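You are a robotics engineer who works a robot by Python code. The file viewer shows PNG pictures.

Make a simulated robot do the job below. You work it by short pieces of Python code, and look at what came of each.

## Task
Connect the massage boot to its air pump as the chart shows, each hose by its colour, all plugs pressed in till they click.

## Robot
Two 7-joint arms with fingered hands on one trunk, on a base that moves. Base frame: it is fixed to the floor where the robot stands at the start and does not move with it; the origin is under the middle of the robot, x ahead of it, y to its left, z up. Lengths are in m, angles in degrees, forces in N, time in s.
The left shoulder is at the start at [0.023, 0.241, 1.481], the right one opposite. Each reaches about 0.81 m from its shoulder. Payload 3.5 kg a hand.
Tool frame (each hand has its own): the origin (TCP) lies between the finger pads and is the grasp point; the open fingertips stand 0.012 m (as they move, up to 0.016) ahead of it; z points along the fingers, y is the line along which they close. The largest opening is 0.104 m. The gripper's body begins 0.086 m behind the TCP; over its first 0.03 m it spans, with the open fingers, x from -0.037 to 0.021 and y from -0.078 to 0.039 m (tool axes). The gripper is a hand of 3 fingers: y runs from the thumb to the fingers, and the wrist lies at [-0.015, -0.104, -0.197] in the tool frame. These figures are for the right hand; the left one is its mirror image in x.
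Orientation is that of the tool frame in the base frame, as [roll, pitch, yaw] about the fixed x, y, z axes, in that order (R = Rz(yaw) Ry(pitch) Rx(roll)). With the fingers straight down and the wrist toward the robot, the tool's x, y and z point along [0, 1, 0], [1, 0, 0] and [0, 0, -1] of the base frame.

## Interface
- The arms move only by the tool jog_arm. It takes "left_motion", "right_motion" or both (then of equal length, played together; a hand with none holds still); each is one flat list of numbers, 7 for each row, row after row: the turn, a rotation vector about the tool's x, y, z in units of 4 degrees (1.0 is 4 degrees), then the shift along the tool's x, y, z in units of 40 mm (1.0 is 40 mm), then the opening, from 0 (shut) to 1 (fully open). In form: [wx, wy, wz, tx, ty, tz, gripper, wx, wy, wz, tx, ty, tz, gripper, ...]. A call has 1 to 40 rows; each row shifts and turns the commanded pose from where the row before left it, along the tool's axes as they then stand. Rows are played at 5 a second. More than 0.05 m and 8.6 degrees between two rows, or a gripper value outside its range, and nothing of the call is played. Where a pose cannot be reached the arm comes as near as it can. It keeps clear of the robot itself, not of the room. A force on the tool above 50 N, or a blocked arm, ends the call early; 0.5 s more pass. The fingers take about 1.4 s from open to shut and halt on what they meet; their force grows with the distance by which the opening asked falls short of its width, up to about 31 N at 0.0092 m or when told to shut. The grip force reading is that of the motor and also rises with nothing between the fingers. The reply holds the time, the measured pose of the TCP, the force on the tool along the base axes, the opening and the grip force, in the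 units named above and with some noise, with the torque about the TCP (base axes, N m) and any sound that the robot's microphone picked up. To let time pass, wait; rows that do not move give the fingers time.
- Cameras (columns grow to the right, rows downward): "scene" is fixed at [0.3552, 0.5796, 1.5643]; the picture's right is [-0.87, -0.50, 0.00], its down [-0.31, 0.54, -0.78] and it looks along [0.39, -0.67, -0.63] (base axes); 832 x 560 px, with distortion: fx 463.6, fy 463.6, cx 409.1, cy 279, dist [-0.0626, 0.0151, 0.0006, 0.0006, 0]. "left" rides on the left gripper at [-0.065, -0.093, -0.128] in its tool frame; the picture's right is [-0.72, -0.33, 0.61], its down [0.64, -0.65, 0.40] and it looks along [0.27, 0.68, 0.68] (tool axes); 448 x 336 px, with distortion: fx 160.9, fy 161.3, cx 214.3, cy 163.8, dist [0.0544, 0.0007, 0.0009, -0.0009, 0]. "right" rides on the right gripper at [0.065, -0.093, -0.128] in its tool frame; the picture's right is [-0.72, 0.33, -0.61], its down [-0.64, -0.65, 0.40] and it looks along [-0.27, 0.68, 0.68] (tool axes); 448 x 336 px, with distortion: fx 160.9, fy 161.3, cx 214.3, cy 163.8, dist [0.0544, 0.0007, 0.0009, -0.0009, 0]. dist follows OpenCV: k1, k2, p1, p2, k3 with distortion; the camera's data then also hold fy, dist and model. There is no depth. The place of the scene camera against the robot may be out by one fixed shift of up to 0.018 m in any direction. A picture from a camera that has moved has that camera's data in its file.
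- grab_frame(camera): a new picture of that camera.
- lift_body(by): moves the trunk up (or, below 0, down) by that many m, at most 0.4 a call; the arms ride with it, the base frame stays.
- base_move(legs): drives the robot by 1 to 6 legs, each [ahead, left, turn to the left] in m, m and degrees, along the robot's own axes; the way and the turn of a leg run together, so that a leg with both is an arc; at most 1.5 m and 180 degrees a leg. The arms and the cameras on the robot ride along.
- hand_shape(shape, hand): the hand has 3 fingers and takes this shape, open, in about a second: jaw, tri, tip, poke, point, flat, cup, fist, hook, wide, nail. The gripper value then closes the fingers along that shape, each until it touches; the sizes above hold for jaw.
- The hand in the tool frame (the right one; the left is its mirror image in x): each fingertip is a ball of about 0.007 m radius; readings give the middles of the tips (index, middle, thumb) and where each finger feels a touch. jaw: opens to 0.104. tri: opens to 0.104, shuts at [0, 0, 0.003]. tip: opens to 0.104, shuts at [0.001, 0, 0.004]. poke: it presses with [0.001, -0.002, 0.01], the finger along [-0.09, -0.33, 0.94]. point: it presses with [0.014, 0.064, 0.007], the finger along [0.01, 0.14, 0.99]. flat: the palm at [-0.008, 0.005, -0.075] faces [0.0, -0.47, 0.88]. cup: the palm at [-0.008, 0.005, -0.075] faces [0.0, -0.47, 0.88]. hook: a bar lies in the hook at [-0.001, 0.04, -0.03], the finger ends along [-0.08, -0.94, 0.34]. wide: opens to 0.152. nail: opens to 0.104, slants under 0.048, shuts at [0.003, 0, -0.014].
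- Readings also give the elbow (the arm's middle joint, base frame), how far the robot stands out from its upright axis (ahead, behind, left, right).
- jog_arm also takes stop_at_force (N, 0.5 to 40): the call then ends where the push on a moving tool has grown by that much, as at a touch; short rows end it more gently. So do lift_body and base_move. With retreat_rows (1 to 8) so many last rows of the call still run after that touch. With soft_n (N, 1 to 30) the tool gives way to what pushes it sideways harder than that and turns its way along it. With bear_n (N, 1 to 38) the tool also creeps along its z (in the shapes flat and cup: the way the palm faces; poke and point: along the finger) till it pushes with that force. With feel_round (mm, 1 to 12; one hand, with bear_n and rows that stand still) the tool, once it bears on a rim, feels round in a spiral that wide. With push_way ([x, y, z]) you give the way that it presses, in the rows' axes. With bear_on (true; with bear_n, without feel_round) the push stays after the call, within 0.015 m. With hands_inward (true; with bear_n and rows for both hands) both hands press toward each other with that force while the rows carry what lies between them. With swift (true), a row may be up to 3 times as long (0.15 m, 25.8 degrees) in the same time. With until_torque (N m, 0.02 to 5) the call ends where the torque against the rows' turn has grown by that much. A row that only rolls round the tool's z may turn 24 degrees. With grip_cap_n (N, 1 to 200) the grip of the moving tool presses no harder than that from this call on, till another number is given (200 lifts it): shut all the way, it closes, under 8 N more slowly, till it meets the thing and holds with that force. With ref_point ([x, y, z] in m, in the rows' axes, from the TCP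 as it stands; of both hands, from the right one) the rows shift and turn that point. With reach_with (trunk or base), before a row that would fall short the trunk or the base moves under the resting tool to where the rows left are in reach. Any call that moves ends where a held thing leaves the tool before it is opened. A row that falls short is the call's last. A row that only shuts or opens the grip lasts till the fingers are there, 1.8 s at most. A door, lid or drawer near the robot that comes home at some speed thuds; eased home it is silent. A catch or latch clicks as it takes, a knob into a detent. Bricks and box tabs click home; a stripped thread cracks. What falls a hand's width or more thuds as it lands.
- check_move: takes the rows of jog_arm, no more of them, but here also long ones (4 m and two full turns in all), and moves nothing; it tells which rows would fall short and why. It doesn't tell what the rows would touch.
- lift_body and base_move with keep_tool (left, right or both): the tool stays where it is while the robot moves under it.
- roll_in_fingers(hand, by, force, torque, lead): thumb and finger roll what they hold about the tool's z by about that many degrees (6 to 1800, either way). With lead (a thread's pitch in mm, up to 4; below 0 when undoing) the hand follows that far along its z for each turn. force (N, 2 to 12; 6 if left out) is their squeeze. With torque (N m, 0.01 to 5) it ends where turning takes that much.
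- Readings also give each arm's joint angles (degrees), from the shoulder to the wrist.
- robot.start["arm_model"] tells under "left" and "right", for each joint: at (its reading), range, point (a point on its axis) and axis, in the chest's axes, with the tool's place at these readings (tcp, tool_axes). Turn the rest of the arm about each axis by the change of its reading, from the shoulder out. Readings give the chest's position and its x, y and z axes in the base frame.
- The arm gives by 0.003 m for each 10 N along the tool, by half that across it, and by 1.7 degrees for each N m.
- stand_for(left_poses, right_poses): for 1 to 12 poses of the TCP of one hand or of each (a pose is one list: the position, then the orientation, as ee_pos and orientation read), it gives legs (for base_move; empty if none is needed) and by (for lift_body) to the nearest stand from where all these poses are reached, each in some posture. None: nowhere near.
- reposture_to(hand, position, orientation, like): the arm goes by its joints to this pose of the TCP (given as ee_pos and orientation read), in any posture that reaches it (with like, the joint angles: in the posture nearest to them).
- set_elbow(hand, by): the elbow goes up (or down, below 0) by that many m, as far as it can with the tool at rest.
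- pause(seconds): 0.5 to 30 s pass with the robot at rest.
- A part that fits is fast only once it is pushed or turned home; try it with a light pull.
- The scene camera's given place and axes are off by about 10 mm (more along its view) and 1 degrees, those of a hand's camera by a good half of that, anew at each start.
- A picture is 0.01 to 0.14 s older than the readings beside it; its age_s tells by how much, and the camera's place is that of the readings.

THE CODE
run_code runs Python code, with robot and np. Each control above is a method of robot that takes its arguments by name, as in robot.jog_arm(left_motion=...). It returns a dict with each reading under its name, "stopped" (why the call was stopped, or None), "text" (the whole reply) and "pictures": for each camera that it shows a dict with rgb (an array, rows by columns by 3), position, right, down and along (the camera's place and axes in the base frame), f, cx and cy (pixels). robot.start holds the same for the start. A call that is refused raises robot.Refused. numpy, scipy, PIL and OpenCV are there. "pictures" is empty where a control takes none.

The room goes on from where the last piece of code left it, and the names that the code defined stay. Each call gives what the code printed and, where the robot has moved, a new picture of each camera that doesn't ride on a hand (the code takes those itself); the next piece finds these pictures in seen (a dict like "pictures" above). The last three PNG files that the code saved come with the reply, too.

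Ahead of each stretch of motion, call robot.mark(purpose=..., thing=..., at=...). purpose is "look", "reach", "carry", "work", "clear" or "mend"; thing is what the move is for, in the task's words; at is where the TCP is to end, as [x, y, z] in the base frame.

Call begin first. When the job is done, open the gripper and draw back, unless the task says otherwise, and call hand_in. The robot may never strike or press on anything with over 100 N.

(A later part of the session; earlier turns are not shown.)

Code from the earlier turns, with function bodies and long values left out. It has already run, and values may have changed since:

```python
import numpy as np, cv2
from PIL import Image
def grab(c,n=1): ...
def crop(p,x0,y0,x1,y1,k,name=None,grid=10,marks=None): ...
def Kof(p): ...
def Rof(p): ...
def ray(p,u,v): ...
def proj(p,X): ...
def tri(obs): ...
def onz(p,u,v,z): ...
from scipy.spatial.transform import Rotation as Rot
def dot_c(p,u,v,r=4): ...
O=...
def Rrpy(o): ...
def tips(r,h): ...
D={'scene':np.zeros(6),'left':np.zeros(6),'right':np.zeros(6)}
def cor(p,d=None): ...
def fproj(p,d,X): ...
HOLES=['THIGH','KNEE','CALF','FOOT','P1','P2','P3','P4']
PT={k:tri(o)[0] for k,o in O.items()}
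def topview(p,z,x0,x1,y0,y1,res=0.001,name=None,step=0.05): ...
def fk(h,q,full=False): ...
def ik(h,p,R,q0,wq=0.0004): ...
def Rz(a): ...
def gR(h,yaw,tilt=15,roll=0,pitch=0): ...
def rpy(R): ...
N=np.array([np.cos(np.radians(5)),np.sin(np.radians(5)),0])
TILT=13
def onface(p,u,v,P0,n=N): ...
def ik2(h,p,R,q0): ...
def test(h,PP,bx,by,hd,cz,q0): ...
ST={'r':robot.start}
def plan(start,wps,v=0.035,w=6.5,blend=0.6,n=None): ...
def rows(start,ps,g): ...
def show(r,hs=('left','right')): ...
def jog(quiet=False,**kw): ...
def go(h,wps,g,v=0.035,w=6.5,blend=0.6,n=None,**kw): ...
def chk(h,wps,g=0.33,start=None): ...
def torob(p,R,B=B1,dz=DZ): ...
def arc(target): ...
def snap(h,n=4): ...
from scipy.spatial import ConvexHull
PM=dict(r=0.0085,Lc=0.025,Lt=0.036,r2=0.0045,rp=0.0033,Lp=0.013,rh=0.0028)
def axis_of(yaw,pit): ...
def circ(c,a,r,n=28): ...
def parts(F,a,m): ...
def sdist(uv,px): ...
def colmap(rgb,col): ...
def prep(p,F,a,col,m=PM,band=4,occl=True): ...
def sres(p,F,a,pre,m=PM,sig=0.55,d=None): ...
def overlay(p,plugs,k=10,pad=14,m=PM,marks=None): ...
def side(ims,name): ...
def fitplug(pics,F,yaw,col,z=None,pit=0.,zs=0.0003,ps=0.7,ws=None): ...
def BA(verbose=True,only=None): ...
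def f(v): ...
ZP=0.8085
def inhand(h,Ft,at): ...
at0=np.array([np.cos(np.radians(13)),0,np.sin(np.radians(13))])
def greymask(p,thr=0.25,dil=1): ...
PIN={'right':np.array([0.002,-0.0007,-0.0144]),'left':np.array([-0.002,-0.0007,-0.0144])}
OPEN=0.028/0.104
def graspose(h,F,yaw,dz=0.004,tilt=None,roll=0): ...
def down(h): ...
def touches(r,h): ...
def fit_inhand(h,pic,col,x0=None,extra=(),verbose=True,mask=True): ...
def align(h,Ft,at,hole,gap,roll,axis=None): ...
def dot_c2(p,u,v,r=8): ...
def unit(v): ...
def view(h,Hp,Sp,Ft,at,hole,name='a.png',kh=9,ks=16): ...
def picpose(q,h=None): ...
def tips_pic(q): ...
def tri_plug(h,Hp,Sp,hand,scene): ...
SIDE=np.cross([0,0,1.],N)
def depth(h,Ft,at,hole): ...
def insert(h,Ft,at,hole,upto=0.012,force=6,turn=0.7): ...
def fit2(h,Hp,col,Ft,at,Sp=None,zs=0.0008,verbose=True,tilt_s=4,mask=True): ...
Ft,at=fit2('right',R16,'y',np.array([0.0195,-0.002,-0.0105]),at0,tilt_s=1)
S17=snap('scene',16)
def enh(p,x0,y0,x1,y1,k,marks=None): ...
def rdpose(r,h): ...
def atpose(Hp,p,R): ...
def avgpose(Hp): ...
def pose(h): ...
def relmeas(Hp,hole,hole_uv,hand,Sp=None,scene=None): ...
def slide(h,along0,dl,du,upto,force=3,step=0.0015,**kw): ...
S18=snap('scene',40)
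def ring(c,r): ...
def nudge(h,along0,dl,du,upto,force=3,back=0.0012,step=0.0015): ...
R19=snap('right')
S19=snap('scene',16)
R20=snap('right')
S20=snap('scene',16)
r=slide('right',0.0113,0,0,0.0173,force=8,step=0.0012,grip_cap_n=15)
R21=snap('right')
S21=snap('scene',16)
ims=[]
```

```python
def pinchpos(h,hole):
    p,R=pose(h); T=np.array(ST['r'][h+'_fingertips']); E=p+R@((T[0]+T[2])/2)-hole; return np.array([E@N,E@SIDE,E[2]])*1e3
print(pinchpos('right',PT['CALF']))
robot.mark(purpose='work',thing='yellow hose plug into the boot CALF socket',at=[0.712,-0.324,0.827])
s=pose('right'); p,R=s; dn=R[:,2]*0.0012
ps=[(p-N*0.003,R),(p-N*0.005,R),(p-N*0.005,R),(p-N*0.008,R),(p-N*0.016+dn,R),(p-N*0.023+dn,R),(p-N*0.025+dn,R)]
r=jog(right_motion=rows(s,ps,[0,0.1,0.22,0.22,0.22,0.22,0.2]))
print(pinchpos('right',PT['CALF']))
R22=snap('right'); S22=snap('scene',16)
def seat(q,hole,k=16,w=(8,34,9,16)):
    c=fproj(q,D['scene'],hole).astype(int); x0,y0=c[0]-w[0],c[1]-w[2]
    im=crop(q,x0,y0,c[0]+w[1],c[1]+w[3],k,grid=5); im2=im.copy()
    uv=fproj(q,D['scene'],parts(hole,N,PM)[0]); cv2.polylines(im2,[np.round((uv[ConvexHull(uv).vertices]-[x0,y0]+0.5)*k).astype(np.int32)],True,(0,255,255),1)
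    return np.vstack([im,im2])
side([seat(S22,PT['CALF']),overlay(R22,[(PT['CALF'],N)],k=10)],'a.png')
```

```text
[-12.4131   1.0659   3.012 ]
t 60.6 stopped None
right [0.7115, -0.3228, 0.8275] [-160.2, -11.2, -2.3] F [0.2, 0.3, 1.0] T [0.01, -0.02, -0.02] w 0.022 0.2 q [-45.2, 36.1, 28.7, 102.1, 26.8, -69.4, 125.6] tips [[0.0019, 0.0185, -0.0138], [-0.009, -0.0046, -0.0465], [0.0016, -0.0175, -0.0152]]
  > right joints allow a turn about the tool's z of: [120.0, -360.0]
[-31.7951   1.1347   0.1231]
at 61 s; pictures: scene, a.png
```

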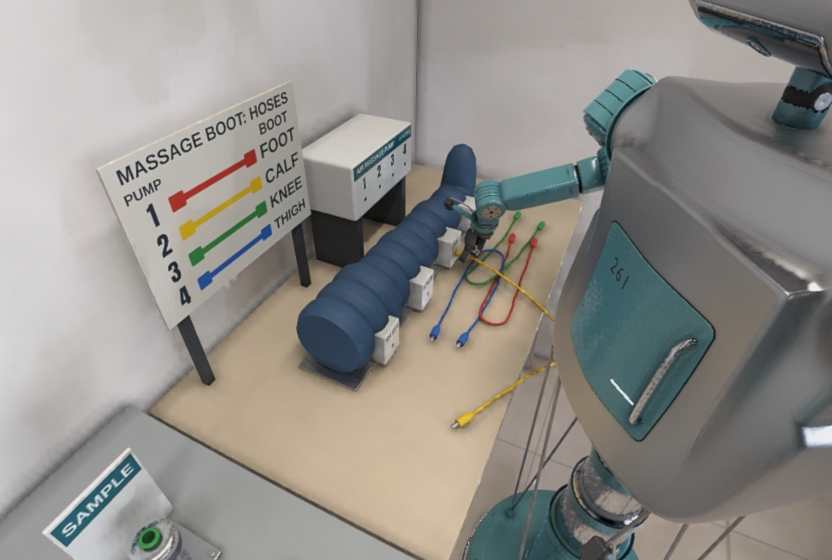

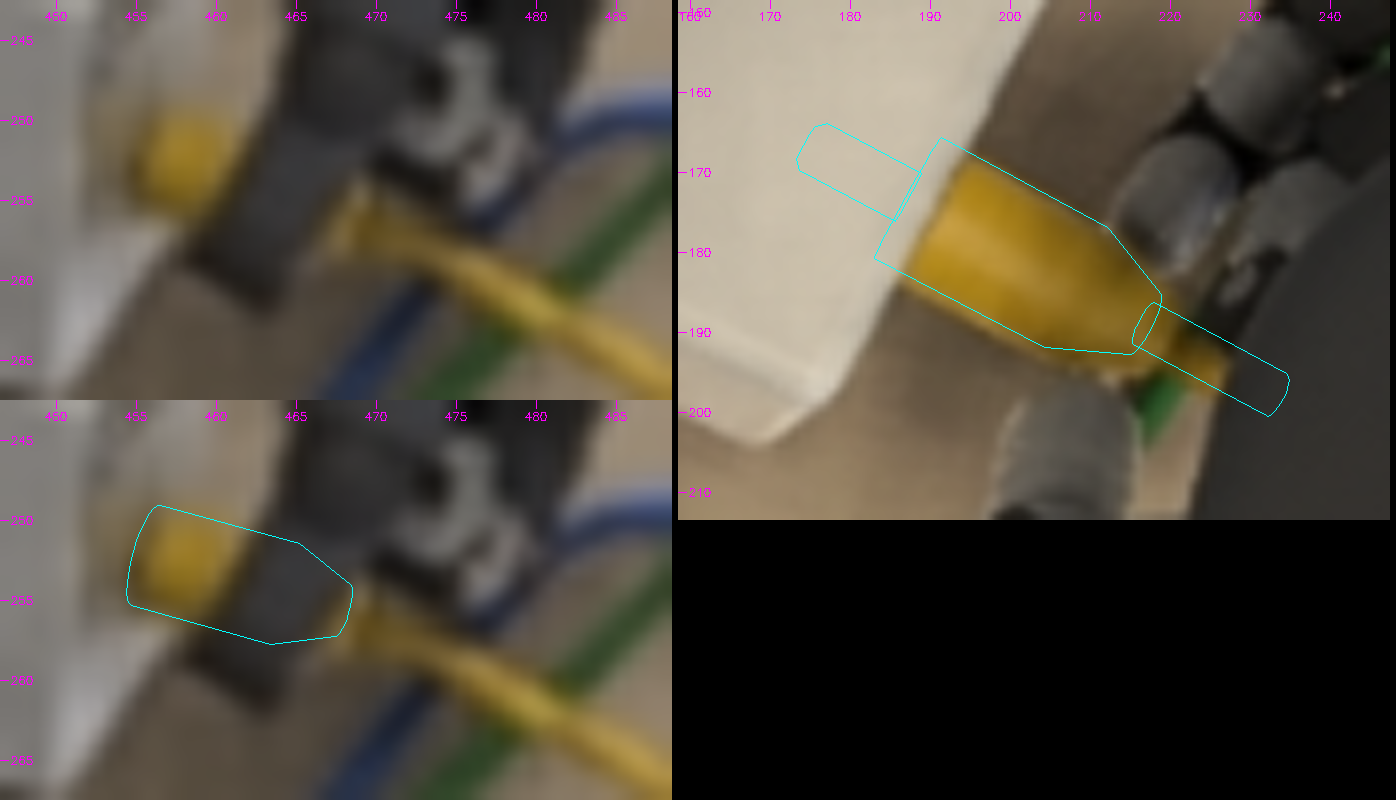

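```python
r=jog(right_motion=[0,0,0,0,0,0,0.0]*3,grip_cap_n=20)
print(pinchpos('right',PT['CALF']))
s=pose('right'); p,R=s
ps=[(p+N*0.0016*(i+1),R) for i in range(9)]
r=jog(right_motion=rows(s,ps,0.0),stop_at_force=21)
print(pinchpos('right',PT['CALF']),r.keys())
R23=snap('right'); S23=snap('scene',16)
side([seat(S23,PT['CALF']),overlay(R23,[(PT['CALF'],N)],k=10)],'a.png')
```

```text
t 62.3 stopped None
right [0.7111, -0.3228, 0.8276] [-160.1, -11.1, -2.4] F [-1.6, 0.0, -0.1] T [0.01, -0.03, 0.01] w 0.0094 19.9 q [-45.3, 36.0, 28.8, 102.3, 26.7, -69.5, 125.7] tips [[0.0029, 0.0113, -0.0145], [-0.0078, -0.003, -0.0547], [0.003, -0.0127, -0.0159]]
  > left_mean force: [0.02, -0.11, 0.08]
  > right_mean force: [-0.74, -0.24, 0.05]
  > right_touch: [[0.0041, 0.0072, -0.0135], -, [0.0056, -0.0077, -0.0149]]
  > right joints allow a turn about the tool's z of: [120.0, -360.0]
[-31.1453   1.5732   2.3253]
t 64.3 stopped None
right [0.7152, -0.3241, 0.8263] [-160.1, -10.8, -2.9] F [-19.2, -1.4, 3.0] T [0.0, -0.22, -0.13] w 0.0095 20.3 q [-43.8, 36.7, 28.4, 100.7, 27.2, -70.2, 125.2] tips [[0.0029, 0.0113, -0.0145], [-0.0077, -0.0021, -0.0574], [0.0008, -0.0125, -0.0163]]
  > right_touch: [[0.004, 0.0076, -0.0143], -, [0.0027, -0.009, -0.0155]]
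  > right joints allow a turn about the tool's z of: [130.0, -180.0]
  > heard: snap
[-28.3587   0.5905   0.2536] dict_keys(['stopped', 'text', 'clock', 'left_ee_pos', 'left_orientation', 'left_contact_force', 'left_ft_torque', 'left_grip_width', 'left_grasp_force', 'left_shape', 'left_fingertips', 'left_joint angles', 'left_elbow', 'right_ee_pos', 'right_orientation', 'right_contact_force', 'right_ft_torque', 'right_grip_width', 'right_grasp_force', 'right_shape', 'right_fingertips', 'right_touch', 'right_joint angles', 'right_elbow', "right joints allow a turn about the tool's z of", 'trunk travel left (down, up)', 'robot x, y, heading', 'stands out', 'chest position', 'chest axes', 'heard', 'pictures'])
at 64 s; pictures: scene, a.png
```

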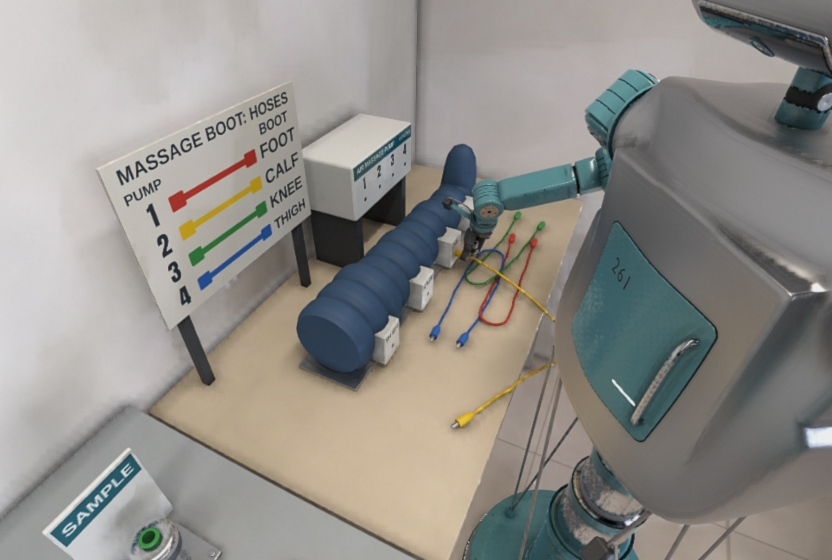

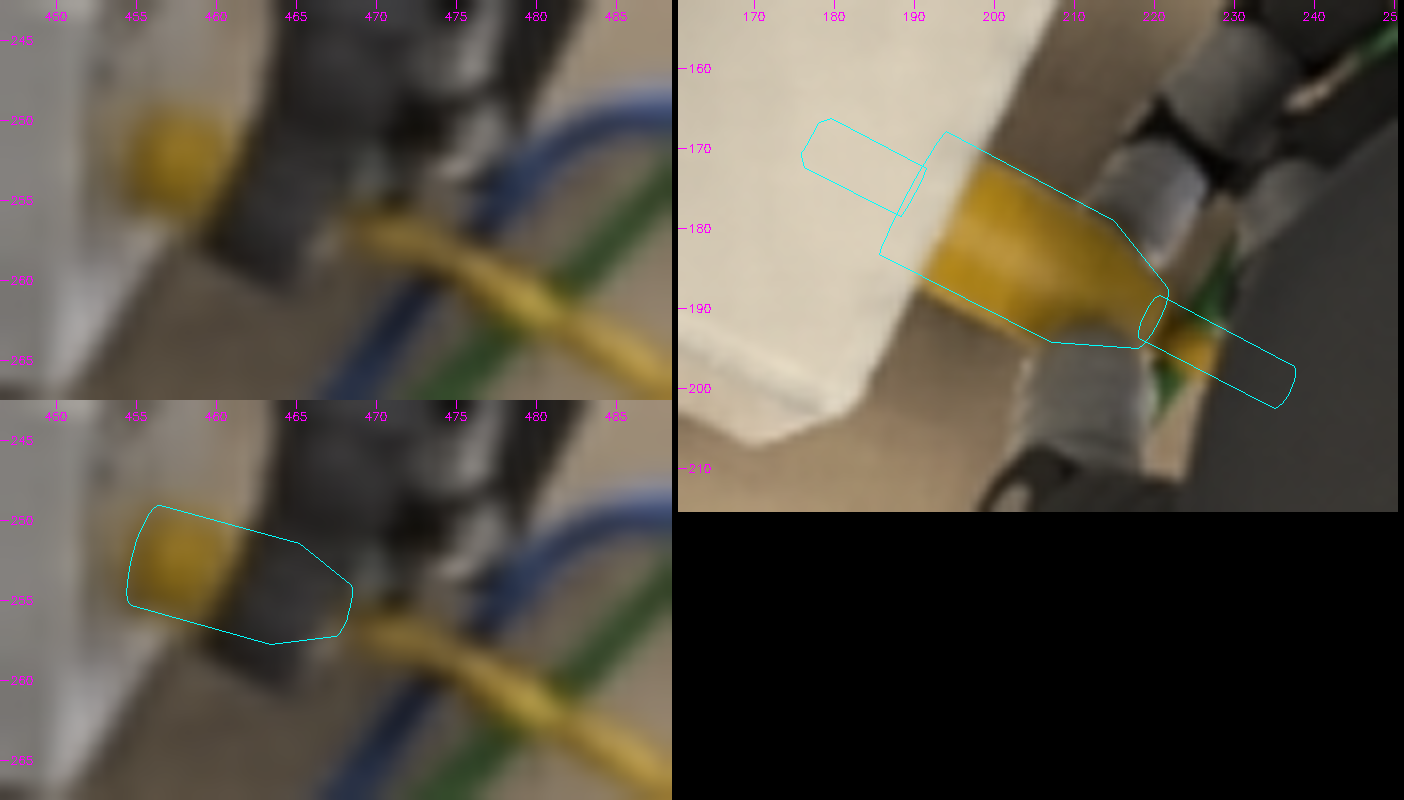

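```python
Sc=cor(S23); F=onz(Sc,458.3,425.3,ZP); T_=onz(Sc,472,415,ZP); yaw=np.degrees(np.arctan2(*(F-T_)[[1,0]])); print(F,T_,yaw)
Y2=fitplug([S23],F,yaw,'y',z=ZP); print(Y2)
side([overlay(S23,[(Y2[:3],axis_of(*Y2[3:]))],k=14)],'a.png')
BACK=0.019
g=graspose('right',Y2[:3],Y2[3],dz=0.0)
s=pose('right'); p,R=s
w1=[(p-0.012*N+[0,0,0.05],R),([0.64,-0.18,0.89],gR('right',30,TILT,8)),(g[0]+[0.01,-0.02,0.07],g[1]),(g[0]+[0,0,0.03],g[1])]
TP=align('right',np.array([0.0215,-0.001,-0.010]),at0,PT['P2'],0.03,20)
w2=[g,(g[0]+[0.01,0,0.05],g[1]),([0.64,-0.03,0.92],gR('right',45,TILT,5)),([0.72,-0.22,0.98],gR('right',15,TILT,15)),([0.79,-0.285,0.995],TP[1]),TP]
chk('right',w1+w2);
```

```text
[0.5172 0.1129 0.8085] [0.5048 0.0799 0.8085] 69.48172183107742
[ 0.5202  0.1087  0.8085 65.339  -0.0295]
every row is in reach
right fingertips at the last pose, as now bent (base frame): [[0.88, -0.279, 1.007], [0.859, -0.283, 1.049], [0.875, -0.258, 1.017]]
at 64 s; pictures: scene, a.png
```

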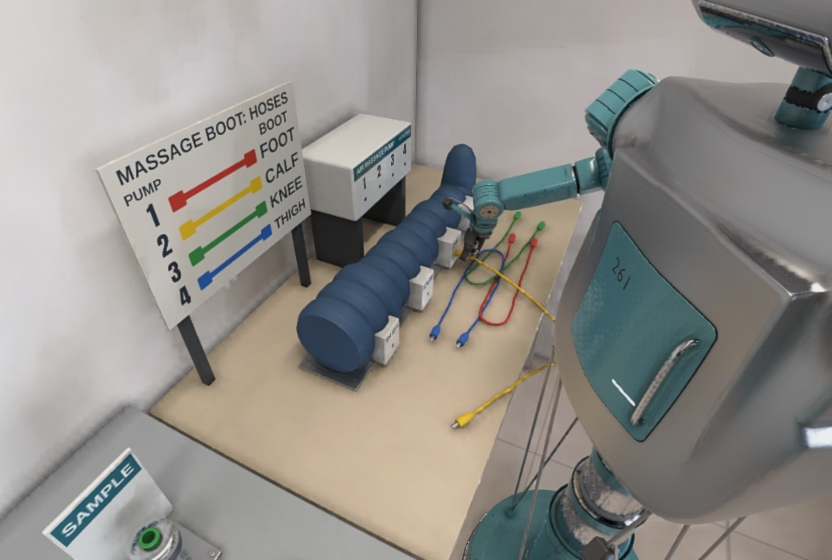

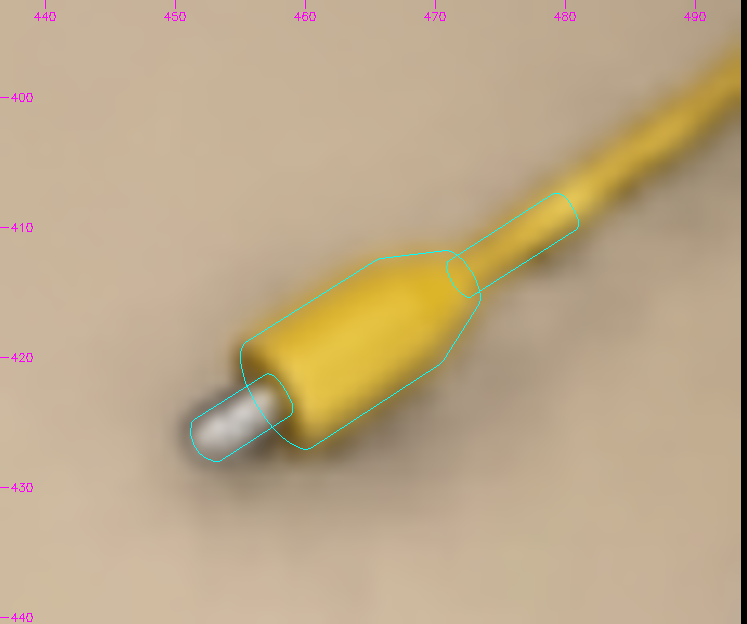

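```python
robot.mark(purpose='work',thing='light pull on the yellow plug in CALF',at=[0.712,-0.324,0.827])
s=pose('right'); p,R=s
r=jog(right_motion=rows(s,[(p-N*d,R) for d in (0.005,0.010,0.0125,0.0125,0.0125)],0.0)); print(pinchpos('right',PT['CALF']))
s=pose('right'); p,R=s
w1=[(p-0.008*N+[0,0,0.05],R),([0.64,-0.18,0.89],gR('right',30,TILT,8)),(g[0]+[0.008,-0.015,0.075],g[1]),(g[0]+[0,0,0.028],g[1])]
robot.mark(purpose='clear',thing='yellow plug in CALF',at=[float(v) for v in w1[0][0]])
r=jog(right_motion=rows(s,[(p+0.002*N,R)]*2,[0.15,OPEN]),quiet=True)
robot.mark(purpose='reach',thing='second yellow hose plug',at=[float(v) for v in g[0]])
r=go('right',w1,OPEN,v=0.035,blend=1.0)
R24=snap('right'); S24=snap('scene',12)
greymask(R24,0.24,2); x=fitplug([R24],Y2[:3],Y2[3],'y',z=ZP); print(x)
side([overlay(R24,[(x[:3],axis_of(*x[3:]))]),seat(S24,PT['CALF'])],'a.png')
```

```text
t 65.4 stopped None
right [0.7127, -0.323, 0.826] [-160.0, -11.2, -2.5] F [-1.8, -1.2, 0.7] T [0.04, -0.04, -0.02] w 0.0086 20.3 q [-45.2, 36.5, 28.4, 101.7, 26.9, -69.2, 126.0] tips [[0.0029, 0.0113, -0.0145], [-0.0077, -0.0021, -0.0574], [0.0035, -0.0131, -0.0158]]
  > left_mean force: [-0.17, -0.08, -0.08]
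  > right_mean force: [-2.69, -2.09, -0.11]
  > right_touch: [[0.0037, 0.0065, -0.014], -, [0.005, -0.0084, -0.0151]]
  > right joints allow a turn about the tool's z of: [130.0, -360.0]
[-29.3816   1.6297   1.021 ]
t 70.9 stopped None
right [0.5132, 0.0936, 0.8247] [179.9, -13.1, 65.2] F [0.2, 0.0, -0.9] T [-0.04, -0.02, 0.02] w 0.0281 0.1 q [-11.5, 12.0, -49.9, 109.8, -42.2, -96.7, 117.0] tips [[0.002, 0.0218, -0.0132], [-0.0089, -0.0034, -0.0484], [0.0014, -0.0221, -0.0151]]
  > right joints allow a turn about the tool's z of: [30.0, -180.0]
[ 0.5208  0.1097  0.8086 65.7399 -0.0373]
at 71 s; pictures: scene, a.png
```

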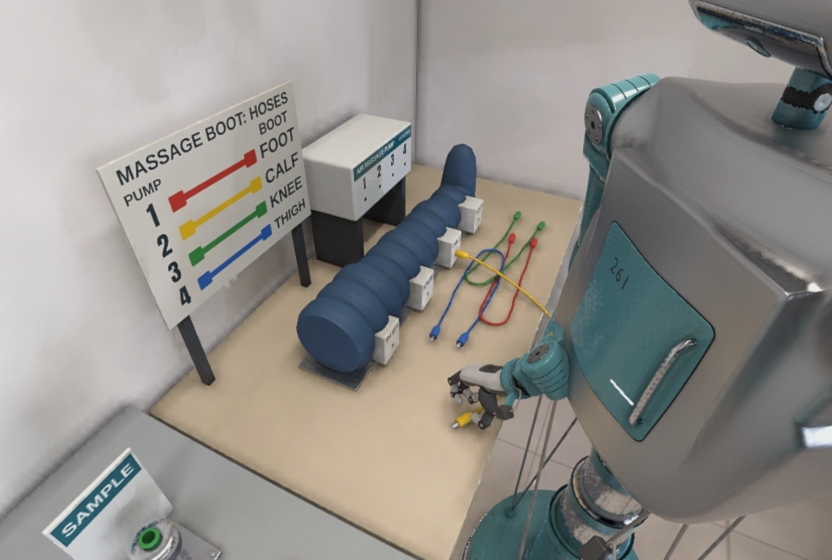

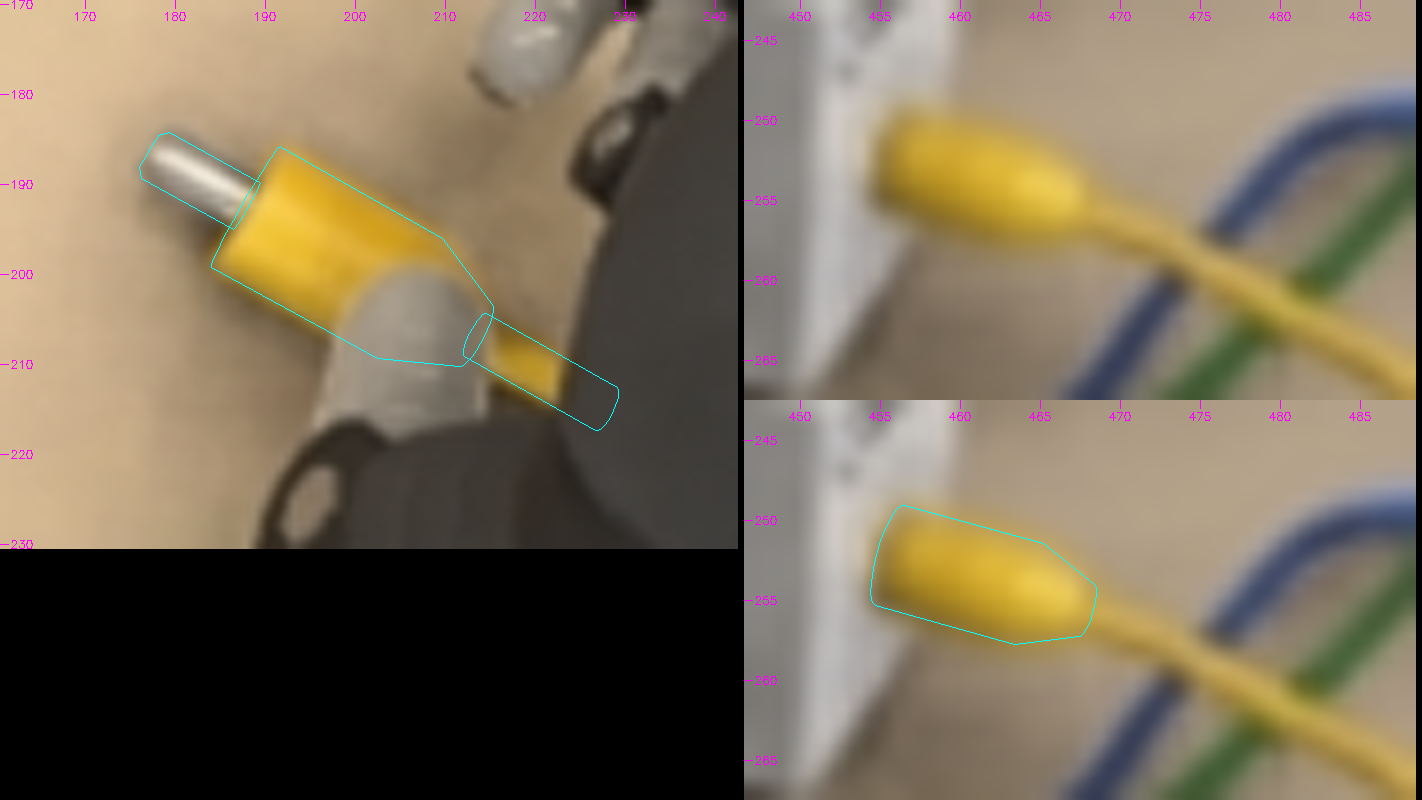

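```python
def pick(h,F,yaw,col,dz=0.0005,cap=12):
    g=graspose(h,F,yaw,dz=dz); s=pose(h)
    hgt=s[0][2]-g[0][2]
    ps=plan(s,[(g[0]+[0,0,min(0.016,hgt*0.6)],g[1]),g],v=0.011,w=4,blend=0.5)
    r=jog(**{h+'_motion':rows(s,ps,OPEN)+[0,0,0,0,0,0,0.0]*4},grip_cap_n=cap)
    Hp=snap(h); p,R=avgpose(Hp); print('ball centres',(p+np.array(r[h+'_fingertips'])@R.T)[[0,2]])
    sx=1 if h=='right' else -1
    a0=np.array([sx*np.cos(np.radians(TILT)),0,np.sin(np.radians(TILT))])
    Ft,at=fit2(h,Hp,col,PIN[h]+[sx*0.001,0,0]+BACK*a0,a0,tilt_s=1)
    side([overlay(Hp,[(lambda p,R:(p+R@Ft,R@at))(*picpose(Hp))],k=12,pad=15)],'a.png')
    return Ft,at,Hp
Ft,at,R25=pick('right',(x[:3]+Y2[:3])/2,65.5,'y')
```

```text
t 74.2 stopped None
right [0.5151, 0.0938, 0.7932] [179.9, -13.1, 65.4] F [0.8, -0.3, 1.7] T [-0.01, 0.0, 0.0] w 0.0119 5.3 q [-11.3, 11.7, -49.2, 103.1, -41.8, -91.2, 120.4] tips [[0.0028, 0.0126, -0.0122], [-0.0087, -0.003, -0.0575], [0.0031, -0.015, -0.0151]]
  > left_mean force: [-0.02, -0.07, 0.02]
  > right_mean force: [-0.12, -0.19, 0.68]
  > right_touch: [[0.0022, 0.0089, -0.0135], -, [0.002, -0.0093, -0.0145]]
  > right joints allow a turn about the tool's z of: [30.0, -190.0]
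ball centres [[0.5267 0.0874 0.806 ]
 [0.5014 0.0985 0.8089]]
F [ 0.0212 -0.0006 -0.0104] yaw -0.5 tilt 13.0 ahead of pinch 18.6
at 74 s; pictures: scene, a.png
```

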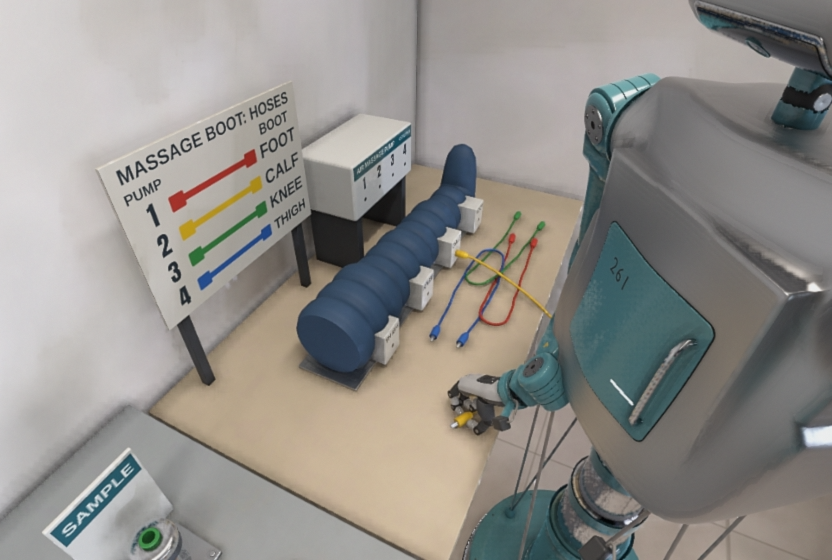

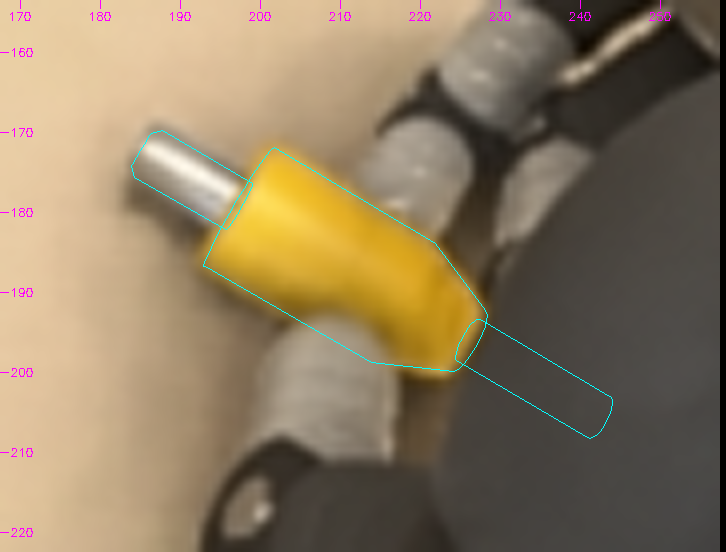

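```python
TP=align('right',Ft,at,PT['P2'],0.032,20); print(TP[0])
s=pose('right'); p,R=s
w2=[(p+[0.002,0,0.035],R),(p+[0.04,-0.02,0.09],gR('right',58,TILT,2)),([0.635,-0.06,0.935],gR('right',40,TILT,8)),([0.70,-0.24,0.99],gR('right',12,TILT,16)),([0.78,-0.29,1.0],TP[1]),(TP[0]-0.02*N,TP[1]),TP]
ps=plan(s,w2,v=0.028,w=5,blend=1.0); print(len(ps))
c=robot.check_move(right_motion=rows(s,ps,0)); print(c['text'])
if 'every row' in c['text']:
    robot.mark(purpose='carry',thing='yellow hose plug to pump socket 2',at=[float(v) for v in TP[0]])
    r=jog(right_motion=rows(s,ps,0)+[0,0,0,0,0,0,0.0])
    R26=snap('right',8); S26=snap('scene',16)
    view('right',R26,S26,Ft,at,PT['P2'])
    Image.fromarray(R26['rgb'].astype(np.uint8)).resize((1344,1008),Image.LANCZOS).save('b.png')
```

```text
[ 0.8681 -0.2657  0.9947]
26
every row is in reach
right fingertips at the last pose, as now bent (base frame): [[0.869, -0.282, 1.001], [0.848, -0.283, 1.044], [0.867, -0.257, 1.012]]
t 79.8 stopped None
right [0.8672, -0.2664, 0.9935] [-159.6, -12.1, 0.0] F [-0.3, 0.4, 1.0] T [-0.01, -0.02, -0.01] w 0.0112 11.9 q [-7.1, 44.4, 36.1, 97.5, 24.6, -104.3, 105.0] tips [[0.0041, 0.0123, -0.0139], [-0.0091, -0.0023, -0.0598], [0.0031, -0.015, -0.0151]]
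  > right_touch: [[0.0043, 0.0071, -0.0146], -, [0.0032, -0.0102, -0.0145]]
  > right joints allow a turn about the tool's z of: [110.0, -90.0]
right tip,front,tail,hole [[185.8, 172.4], [198.0, 179.5], [226.5, 196.2], [156.1, 155.4]]
scene tip,front,tail,hole [[391.1, 189.1], [396.2, 190.3], [408.9, 193.4], [379.3, 186.0]]
tip - hole: along -32.2 left -0.4 up -1.0 mm; axis yaw 5.0 pitch 0.0
at 80 s; pictures: scene, a.png, b.png
```

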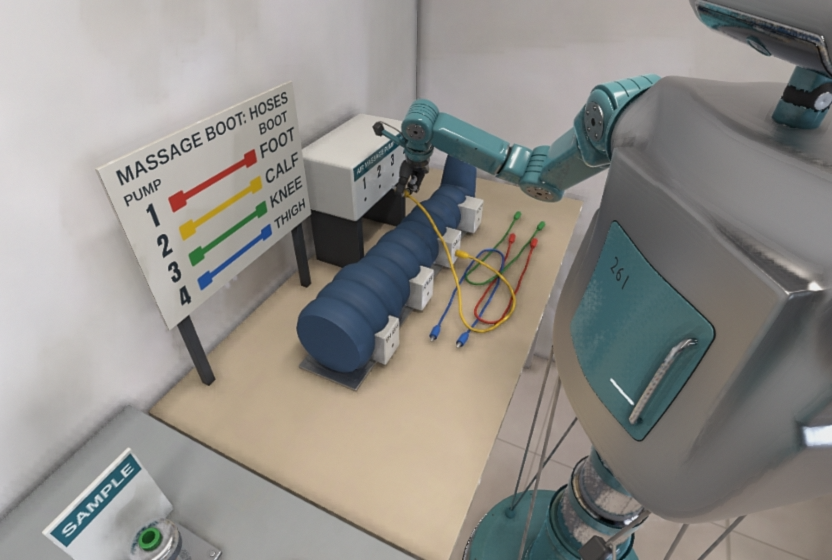

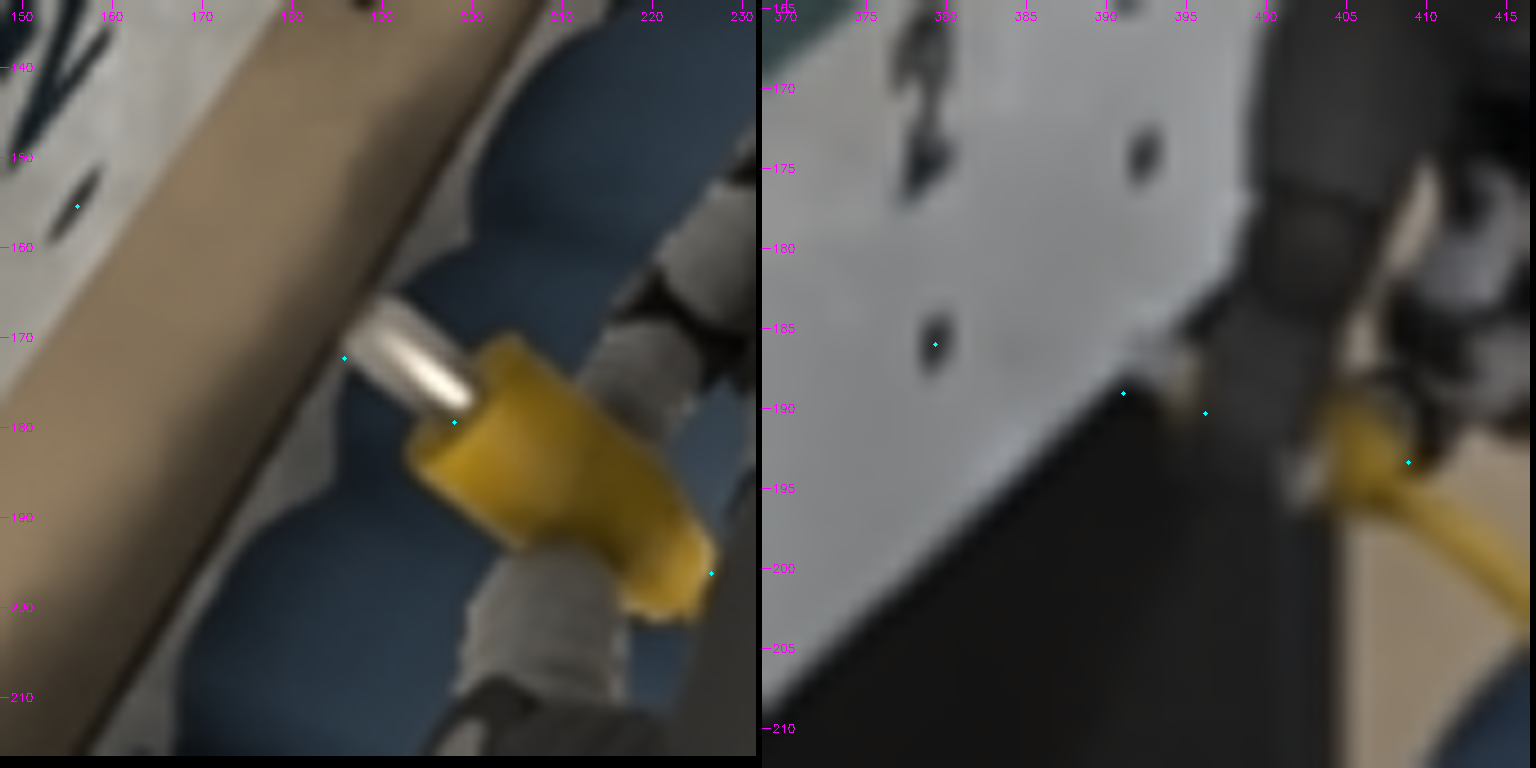

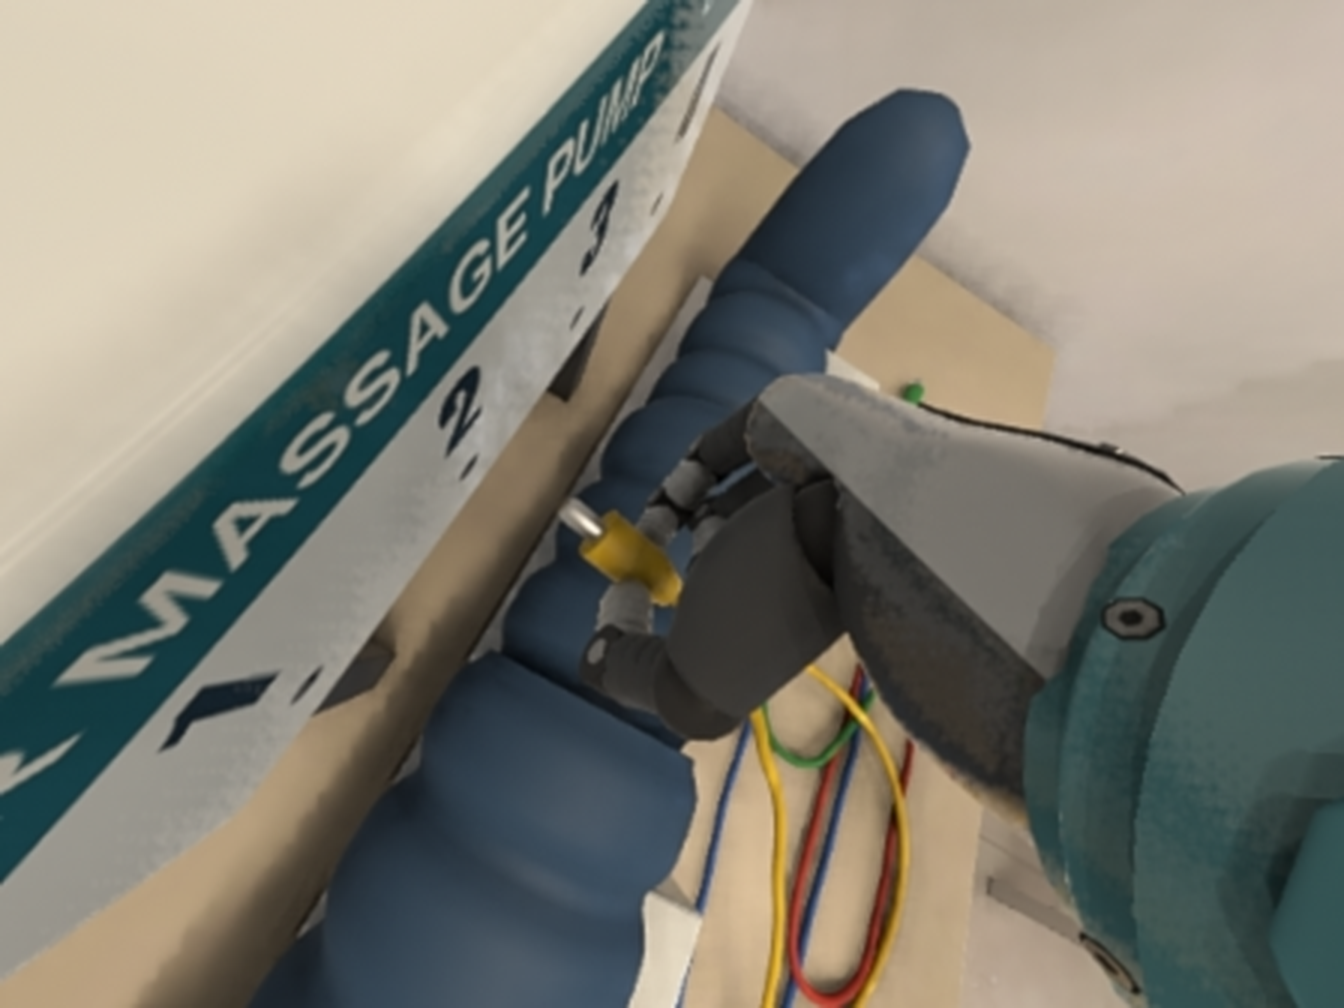

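```python
O['P2'].append((R26,dot_c2(R26,156,155,6))); O['P1'].append((R26,dot_c2(R26,102,228.5,8))); O['P3'].append((R26,dot_c2(R26,192,106.3,5))); O['P4'].append((R26,dot_c2(R26,218.5,67.7,4)))
print([O[k][-1][1] for k in HOLES[4:]])
import inspect
BA(only=HOLES)
side([enh(R26,175,155,235,210,13),enh(S26,385,178,420,205,26)],'a.png')
p,R,out=relmeas(R26,PT['P2'],O['P2'][-1][1],[(187.6,167.3),(199,177),(224.5,198.5)],S26,[(391.3,186.2),(396,188.2),(408.2,193.7)])
```

```text
[(101.97252485444432, 227.7198237865709), (155.7562287230651, 155.47382510155774), (191.81285240914946, 105.3737557709515), (218.36787313105202, 67.61747251475872)]
cost 33.1 126
scene [4.3431 5.3414 6.9691] [-0.6111 -0.3343 -0.6643] [2.186  2.3686 1.5982]
left [-4.0981  1.835   8.3456] [-0.3688  0.2154  0.4764] [1.2468 1.2677 2.1566]
right [ 5.9403 -1.6193 -6.0203] [-0.7631  0.0074  0.8916] [0.5202 0.5341 0.7703]
THIGH [0.7112 0.0314 0.8409] [0.7 0.6 0.7] [(0.0, -0.1), (0.2, 0.1), (0.0, 0.1)]
KNEE [ 0.7269 -0.1477  0.8409] [0.5 0.5 0.7] [(-0.0, -0.3), (0.2, 0.1), (0.1, 0.1)]
CALF [ 0.7426 -0.3267  0.8409] [0.5 0.5 0.7] [(0.1, -0.1), (0.1, 0.1), (0.2, 0.1), (-0.3, 0.5), (-0.1, -0.4)]
FOOT [ 0.7583 -0.5057  0.8409] [0.6 0.6 0.7] [(0.0, 0.2), (0.2, 0.1), (-0.1, 0.3)]
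P1 [ 0.9265 -0.1951  1.0091] [0.6 0.6 0.9] [(0.1, 0.1), (0.0, 0.0), (0.1, -0.0), (-0.6, 0.0), (0.1, 0.0)]
P2 [ 0.9327 -0.2647  1.009 ] [0.6 0.6 0.9] [(-0.0, 0.0), (0.2, -0.1), (0.2, -0.1)]
P3 [ 0.9389 -0.3343  1.0091] [0.6 0.6 0.9] [(-0.0, -0.0), (0.2, -0.1), (0.0, 0.2)]
P4 [ 0.9451 -0.404   1.0091] [0.6 0.7 0.9] [(-0.1, -0.1), (0.2, -0.0), (0.1, 0.1)]
pose shift [0.6045 0.126  0.1098]
along,left,up [-31.4077  -4.2359   4.969 ] tool [ 0.0368  0.0008 -0.0139] [array([ 0.1, -0. ]), array([-0.2,  0. ])]
along,left,up [-45.6413  -1.8441   4.1842] tool [ 0.0226 -0.001  -0.0156] [array([ 0.1, -0. ]), array([-0.3,  0. ])]
along,left,up [-79.3512   2.6476  -0.7511] tool [-0.0117 -0.0033 -0.0172] [array([-0.1,  0. ]), array([ 0.2, -0. ])]
pinch [-63.8486   0.421   -0.7103]
at 80 s; pictures: a.png
```

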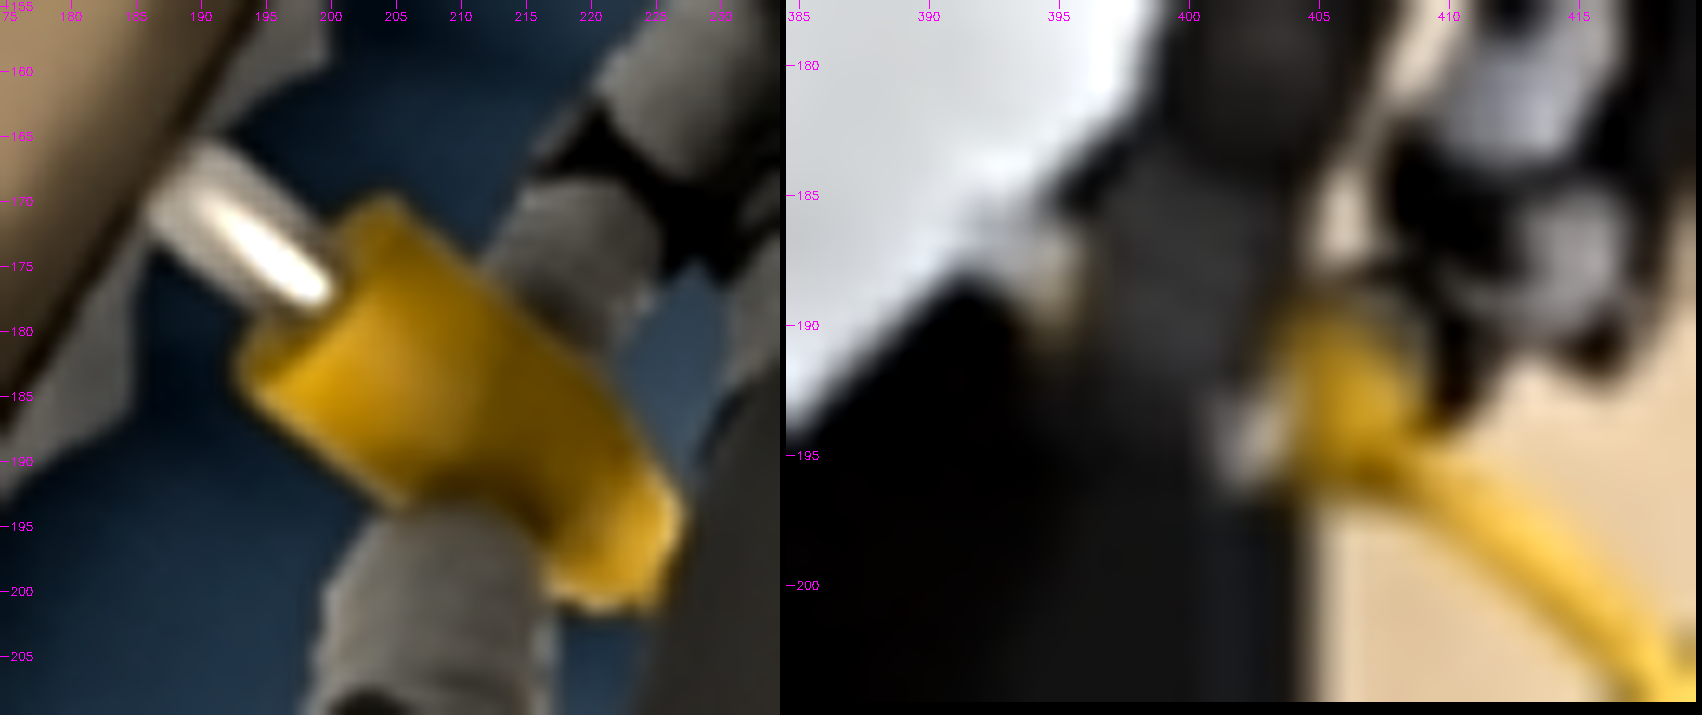

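```python
def tipon(Hp,uv,at,ahead):
    """tip in the tool frame: on its picture ray, nearest to the line from the pinch along at"""
    h=Hp['cam']; p,R=picpose(Hp); o,d=ray(cor(Hp),*uv); o=R.T@(o-p); d=R.T@d
    T=np.array(Hp['st'][h+'_fingertips']); c=(T[0]+T[2])/2+ahead*at; return o+d*((c-o)@d)
at=unit([1,np.tan(np.radians(3.4)),np.tan(np.radians(1.5))])
tipt=tipon(R26,(187.6,167.3),at,0.033); print(tipt); Ft=tipt-at*PM['Lp']
def aim(h,tipt,at,hole,gap,pitch_left=0.,yaw_left=0.):
    """turn the hand the least so the plug points along the socket (nose up by pitch_left) with its tip gap before the hole"""
    p,R=pose(h); a=R@at; want=axis_of(5+yaw_left,pitch_left); v=np.cross(a,want)
    R2=Rot.from_rotvec(v/np.linalg.norm(v)*np.arcsin(np.linalg.norm(v))).as_matrix()@R
    print('plug now: yaw %.1f pitch %.1f'%(np.degrees(np.arctan2(a[1],a[0])),np.degrees(np.arcsin(a[2]))))
    return np.array(hole)-gap*N-R2@tipt,R2
T=aim('right',tipt,at,PT['P2'],0.014,pitch_left=4.5); print(T[0],rpy(T[1]))
s=pose('right'); ps=plan(s,[T],v=0.008,w=2.5)
c=robot.check_move(right_motion=rows(s,ps+[(T[0]+0.035*N+[0,0,0.003],T[1])],0)); print(c['text'])
if 'every row' in c['text']:
    robot.mark(purpose='carry',thing='yellow hose plug to pump socket 2',at=[float(v) for v in T[0]])
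    r=jog(right_motion=rows(s,ps,0)+[0,0,0,0,0,0,0.0])
    R27=snap('right',8); S27=snap('scene',24)
    view('right',R27,S27,Ft,at,PT['P2'])
    side([enh(R27,175,155,235,210,13),enh(S27,374,178,409,205,26)],'b.png')
```

```text
[ 0.0368  0.0009 -0.0138]
plug now: yaw -2.6 pitch 9.5
[ 0.8834 -0.2651  0.9919] [-160.2303   -7.0666    7.6995]
every row is in reach
right fingertips at the last pose, as now bent (base frame): [[0.924, -0.277, 1.003], [0.905, -0.281, 1.049], [0.918, -0.253, 1.014]]
t 81.5 stopped None
right [0.8824, -0.2646, 0.9928] [-160.4, -6.9, 7.4] F [-0.6, 0.6, -0.1] T [0.01, 0.01, 0.0] w 0.0112 11.3 q [-2.4, 49.4, 30.8, 89.3, 28.0, -103.4, 97.3] tips [[0.0038, 0.0116, -0.0132], [-0.0091, -0.0023, -0.0598], [0.0031, -0.015, -0.0151]]
  > right_touch: [[0.004, 0.0082, -0.0141], -, [0.0031, -0.0097, -0.0149]]
  > right joints allow a turn about the tool's z of: [70.0, -160.0]
right tip,front,tail,hole [[187.8, 167.0], [198.7, 176.2], [223.4, 197.4], [175.8, 156.5]]
scene tip,front,tail,hole [[384.6, 187.3], [389.7, 188.9], [402.1, 192.9], [379.3, 186.0]]
tip - hole: along -15.0 left 0.7 up 0.4 mm; axis yaw 4.8 pitch 4.4
at 82 s; pictures: scene, a.png, b.png
```

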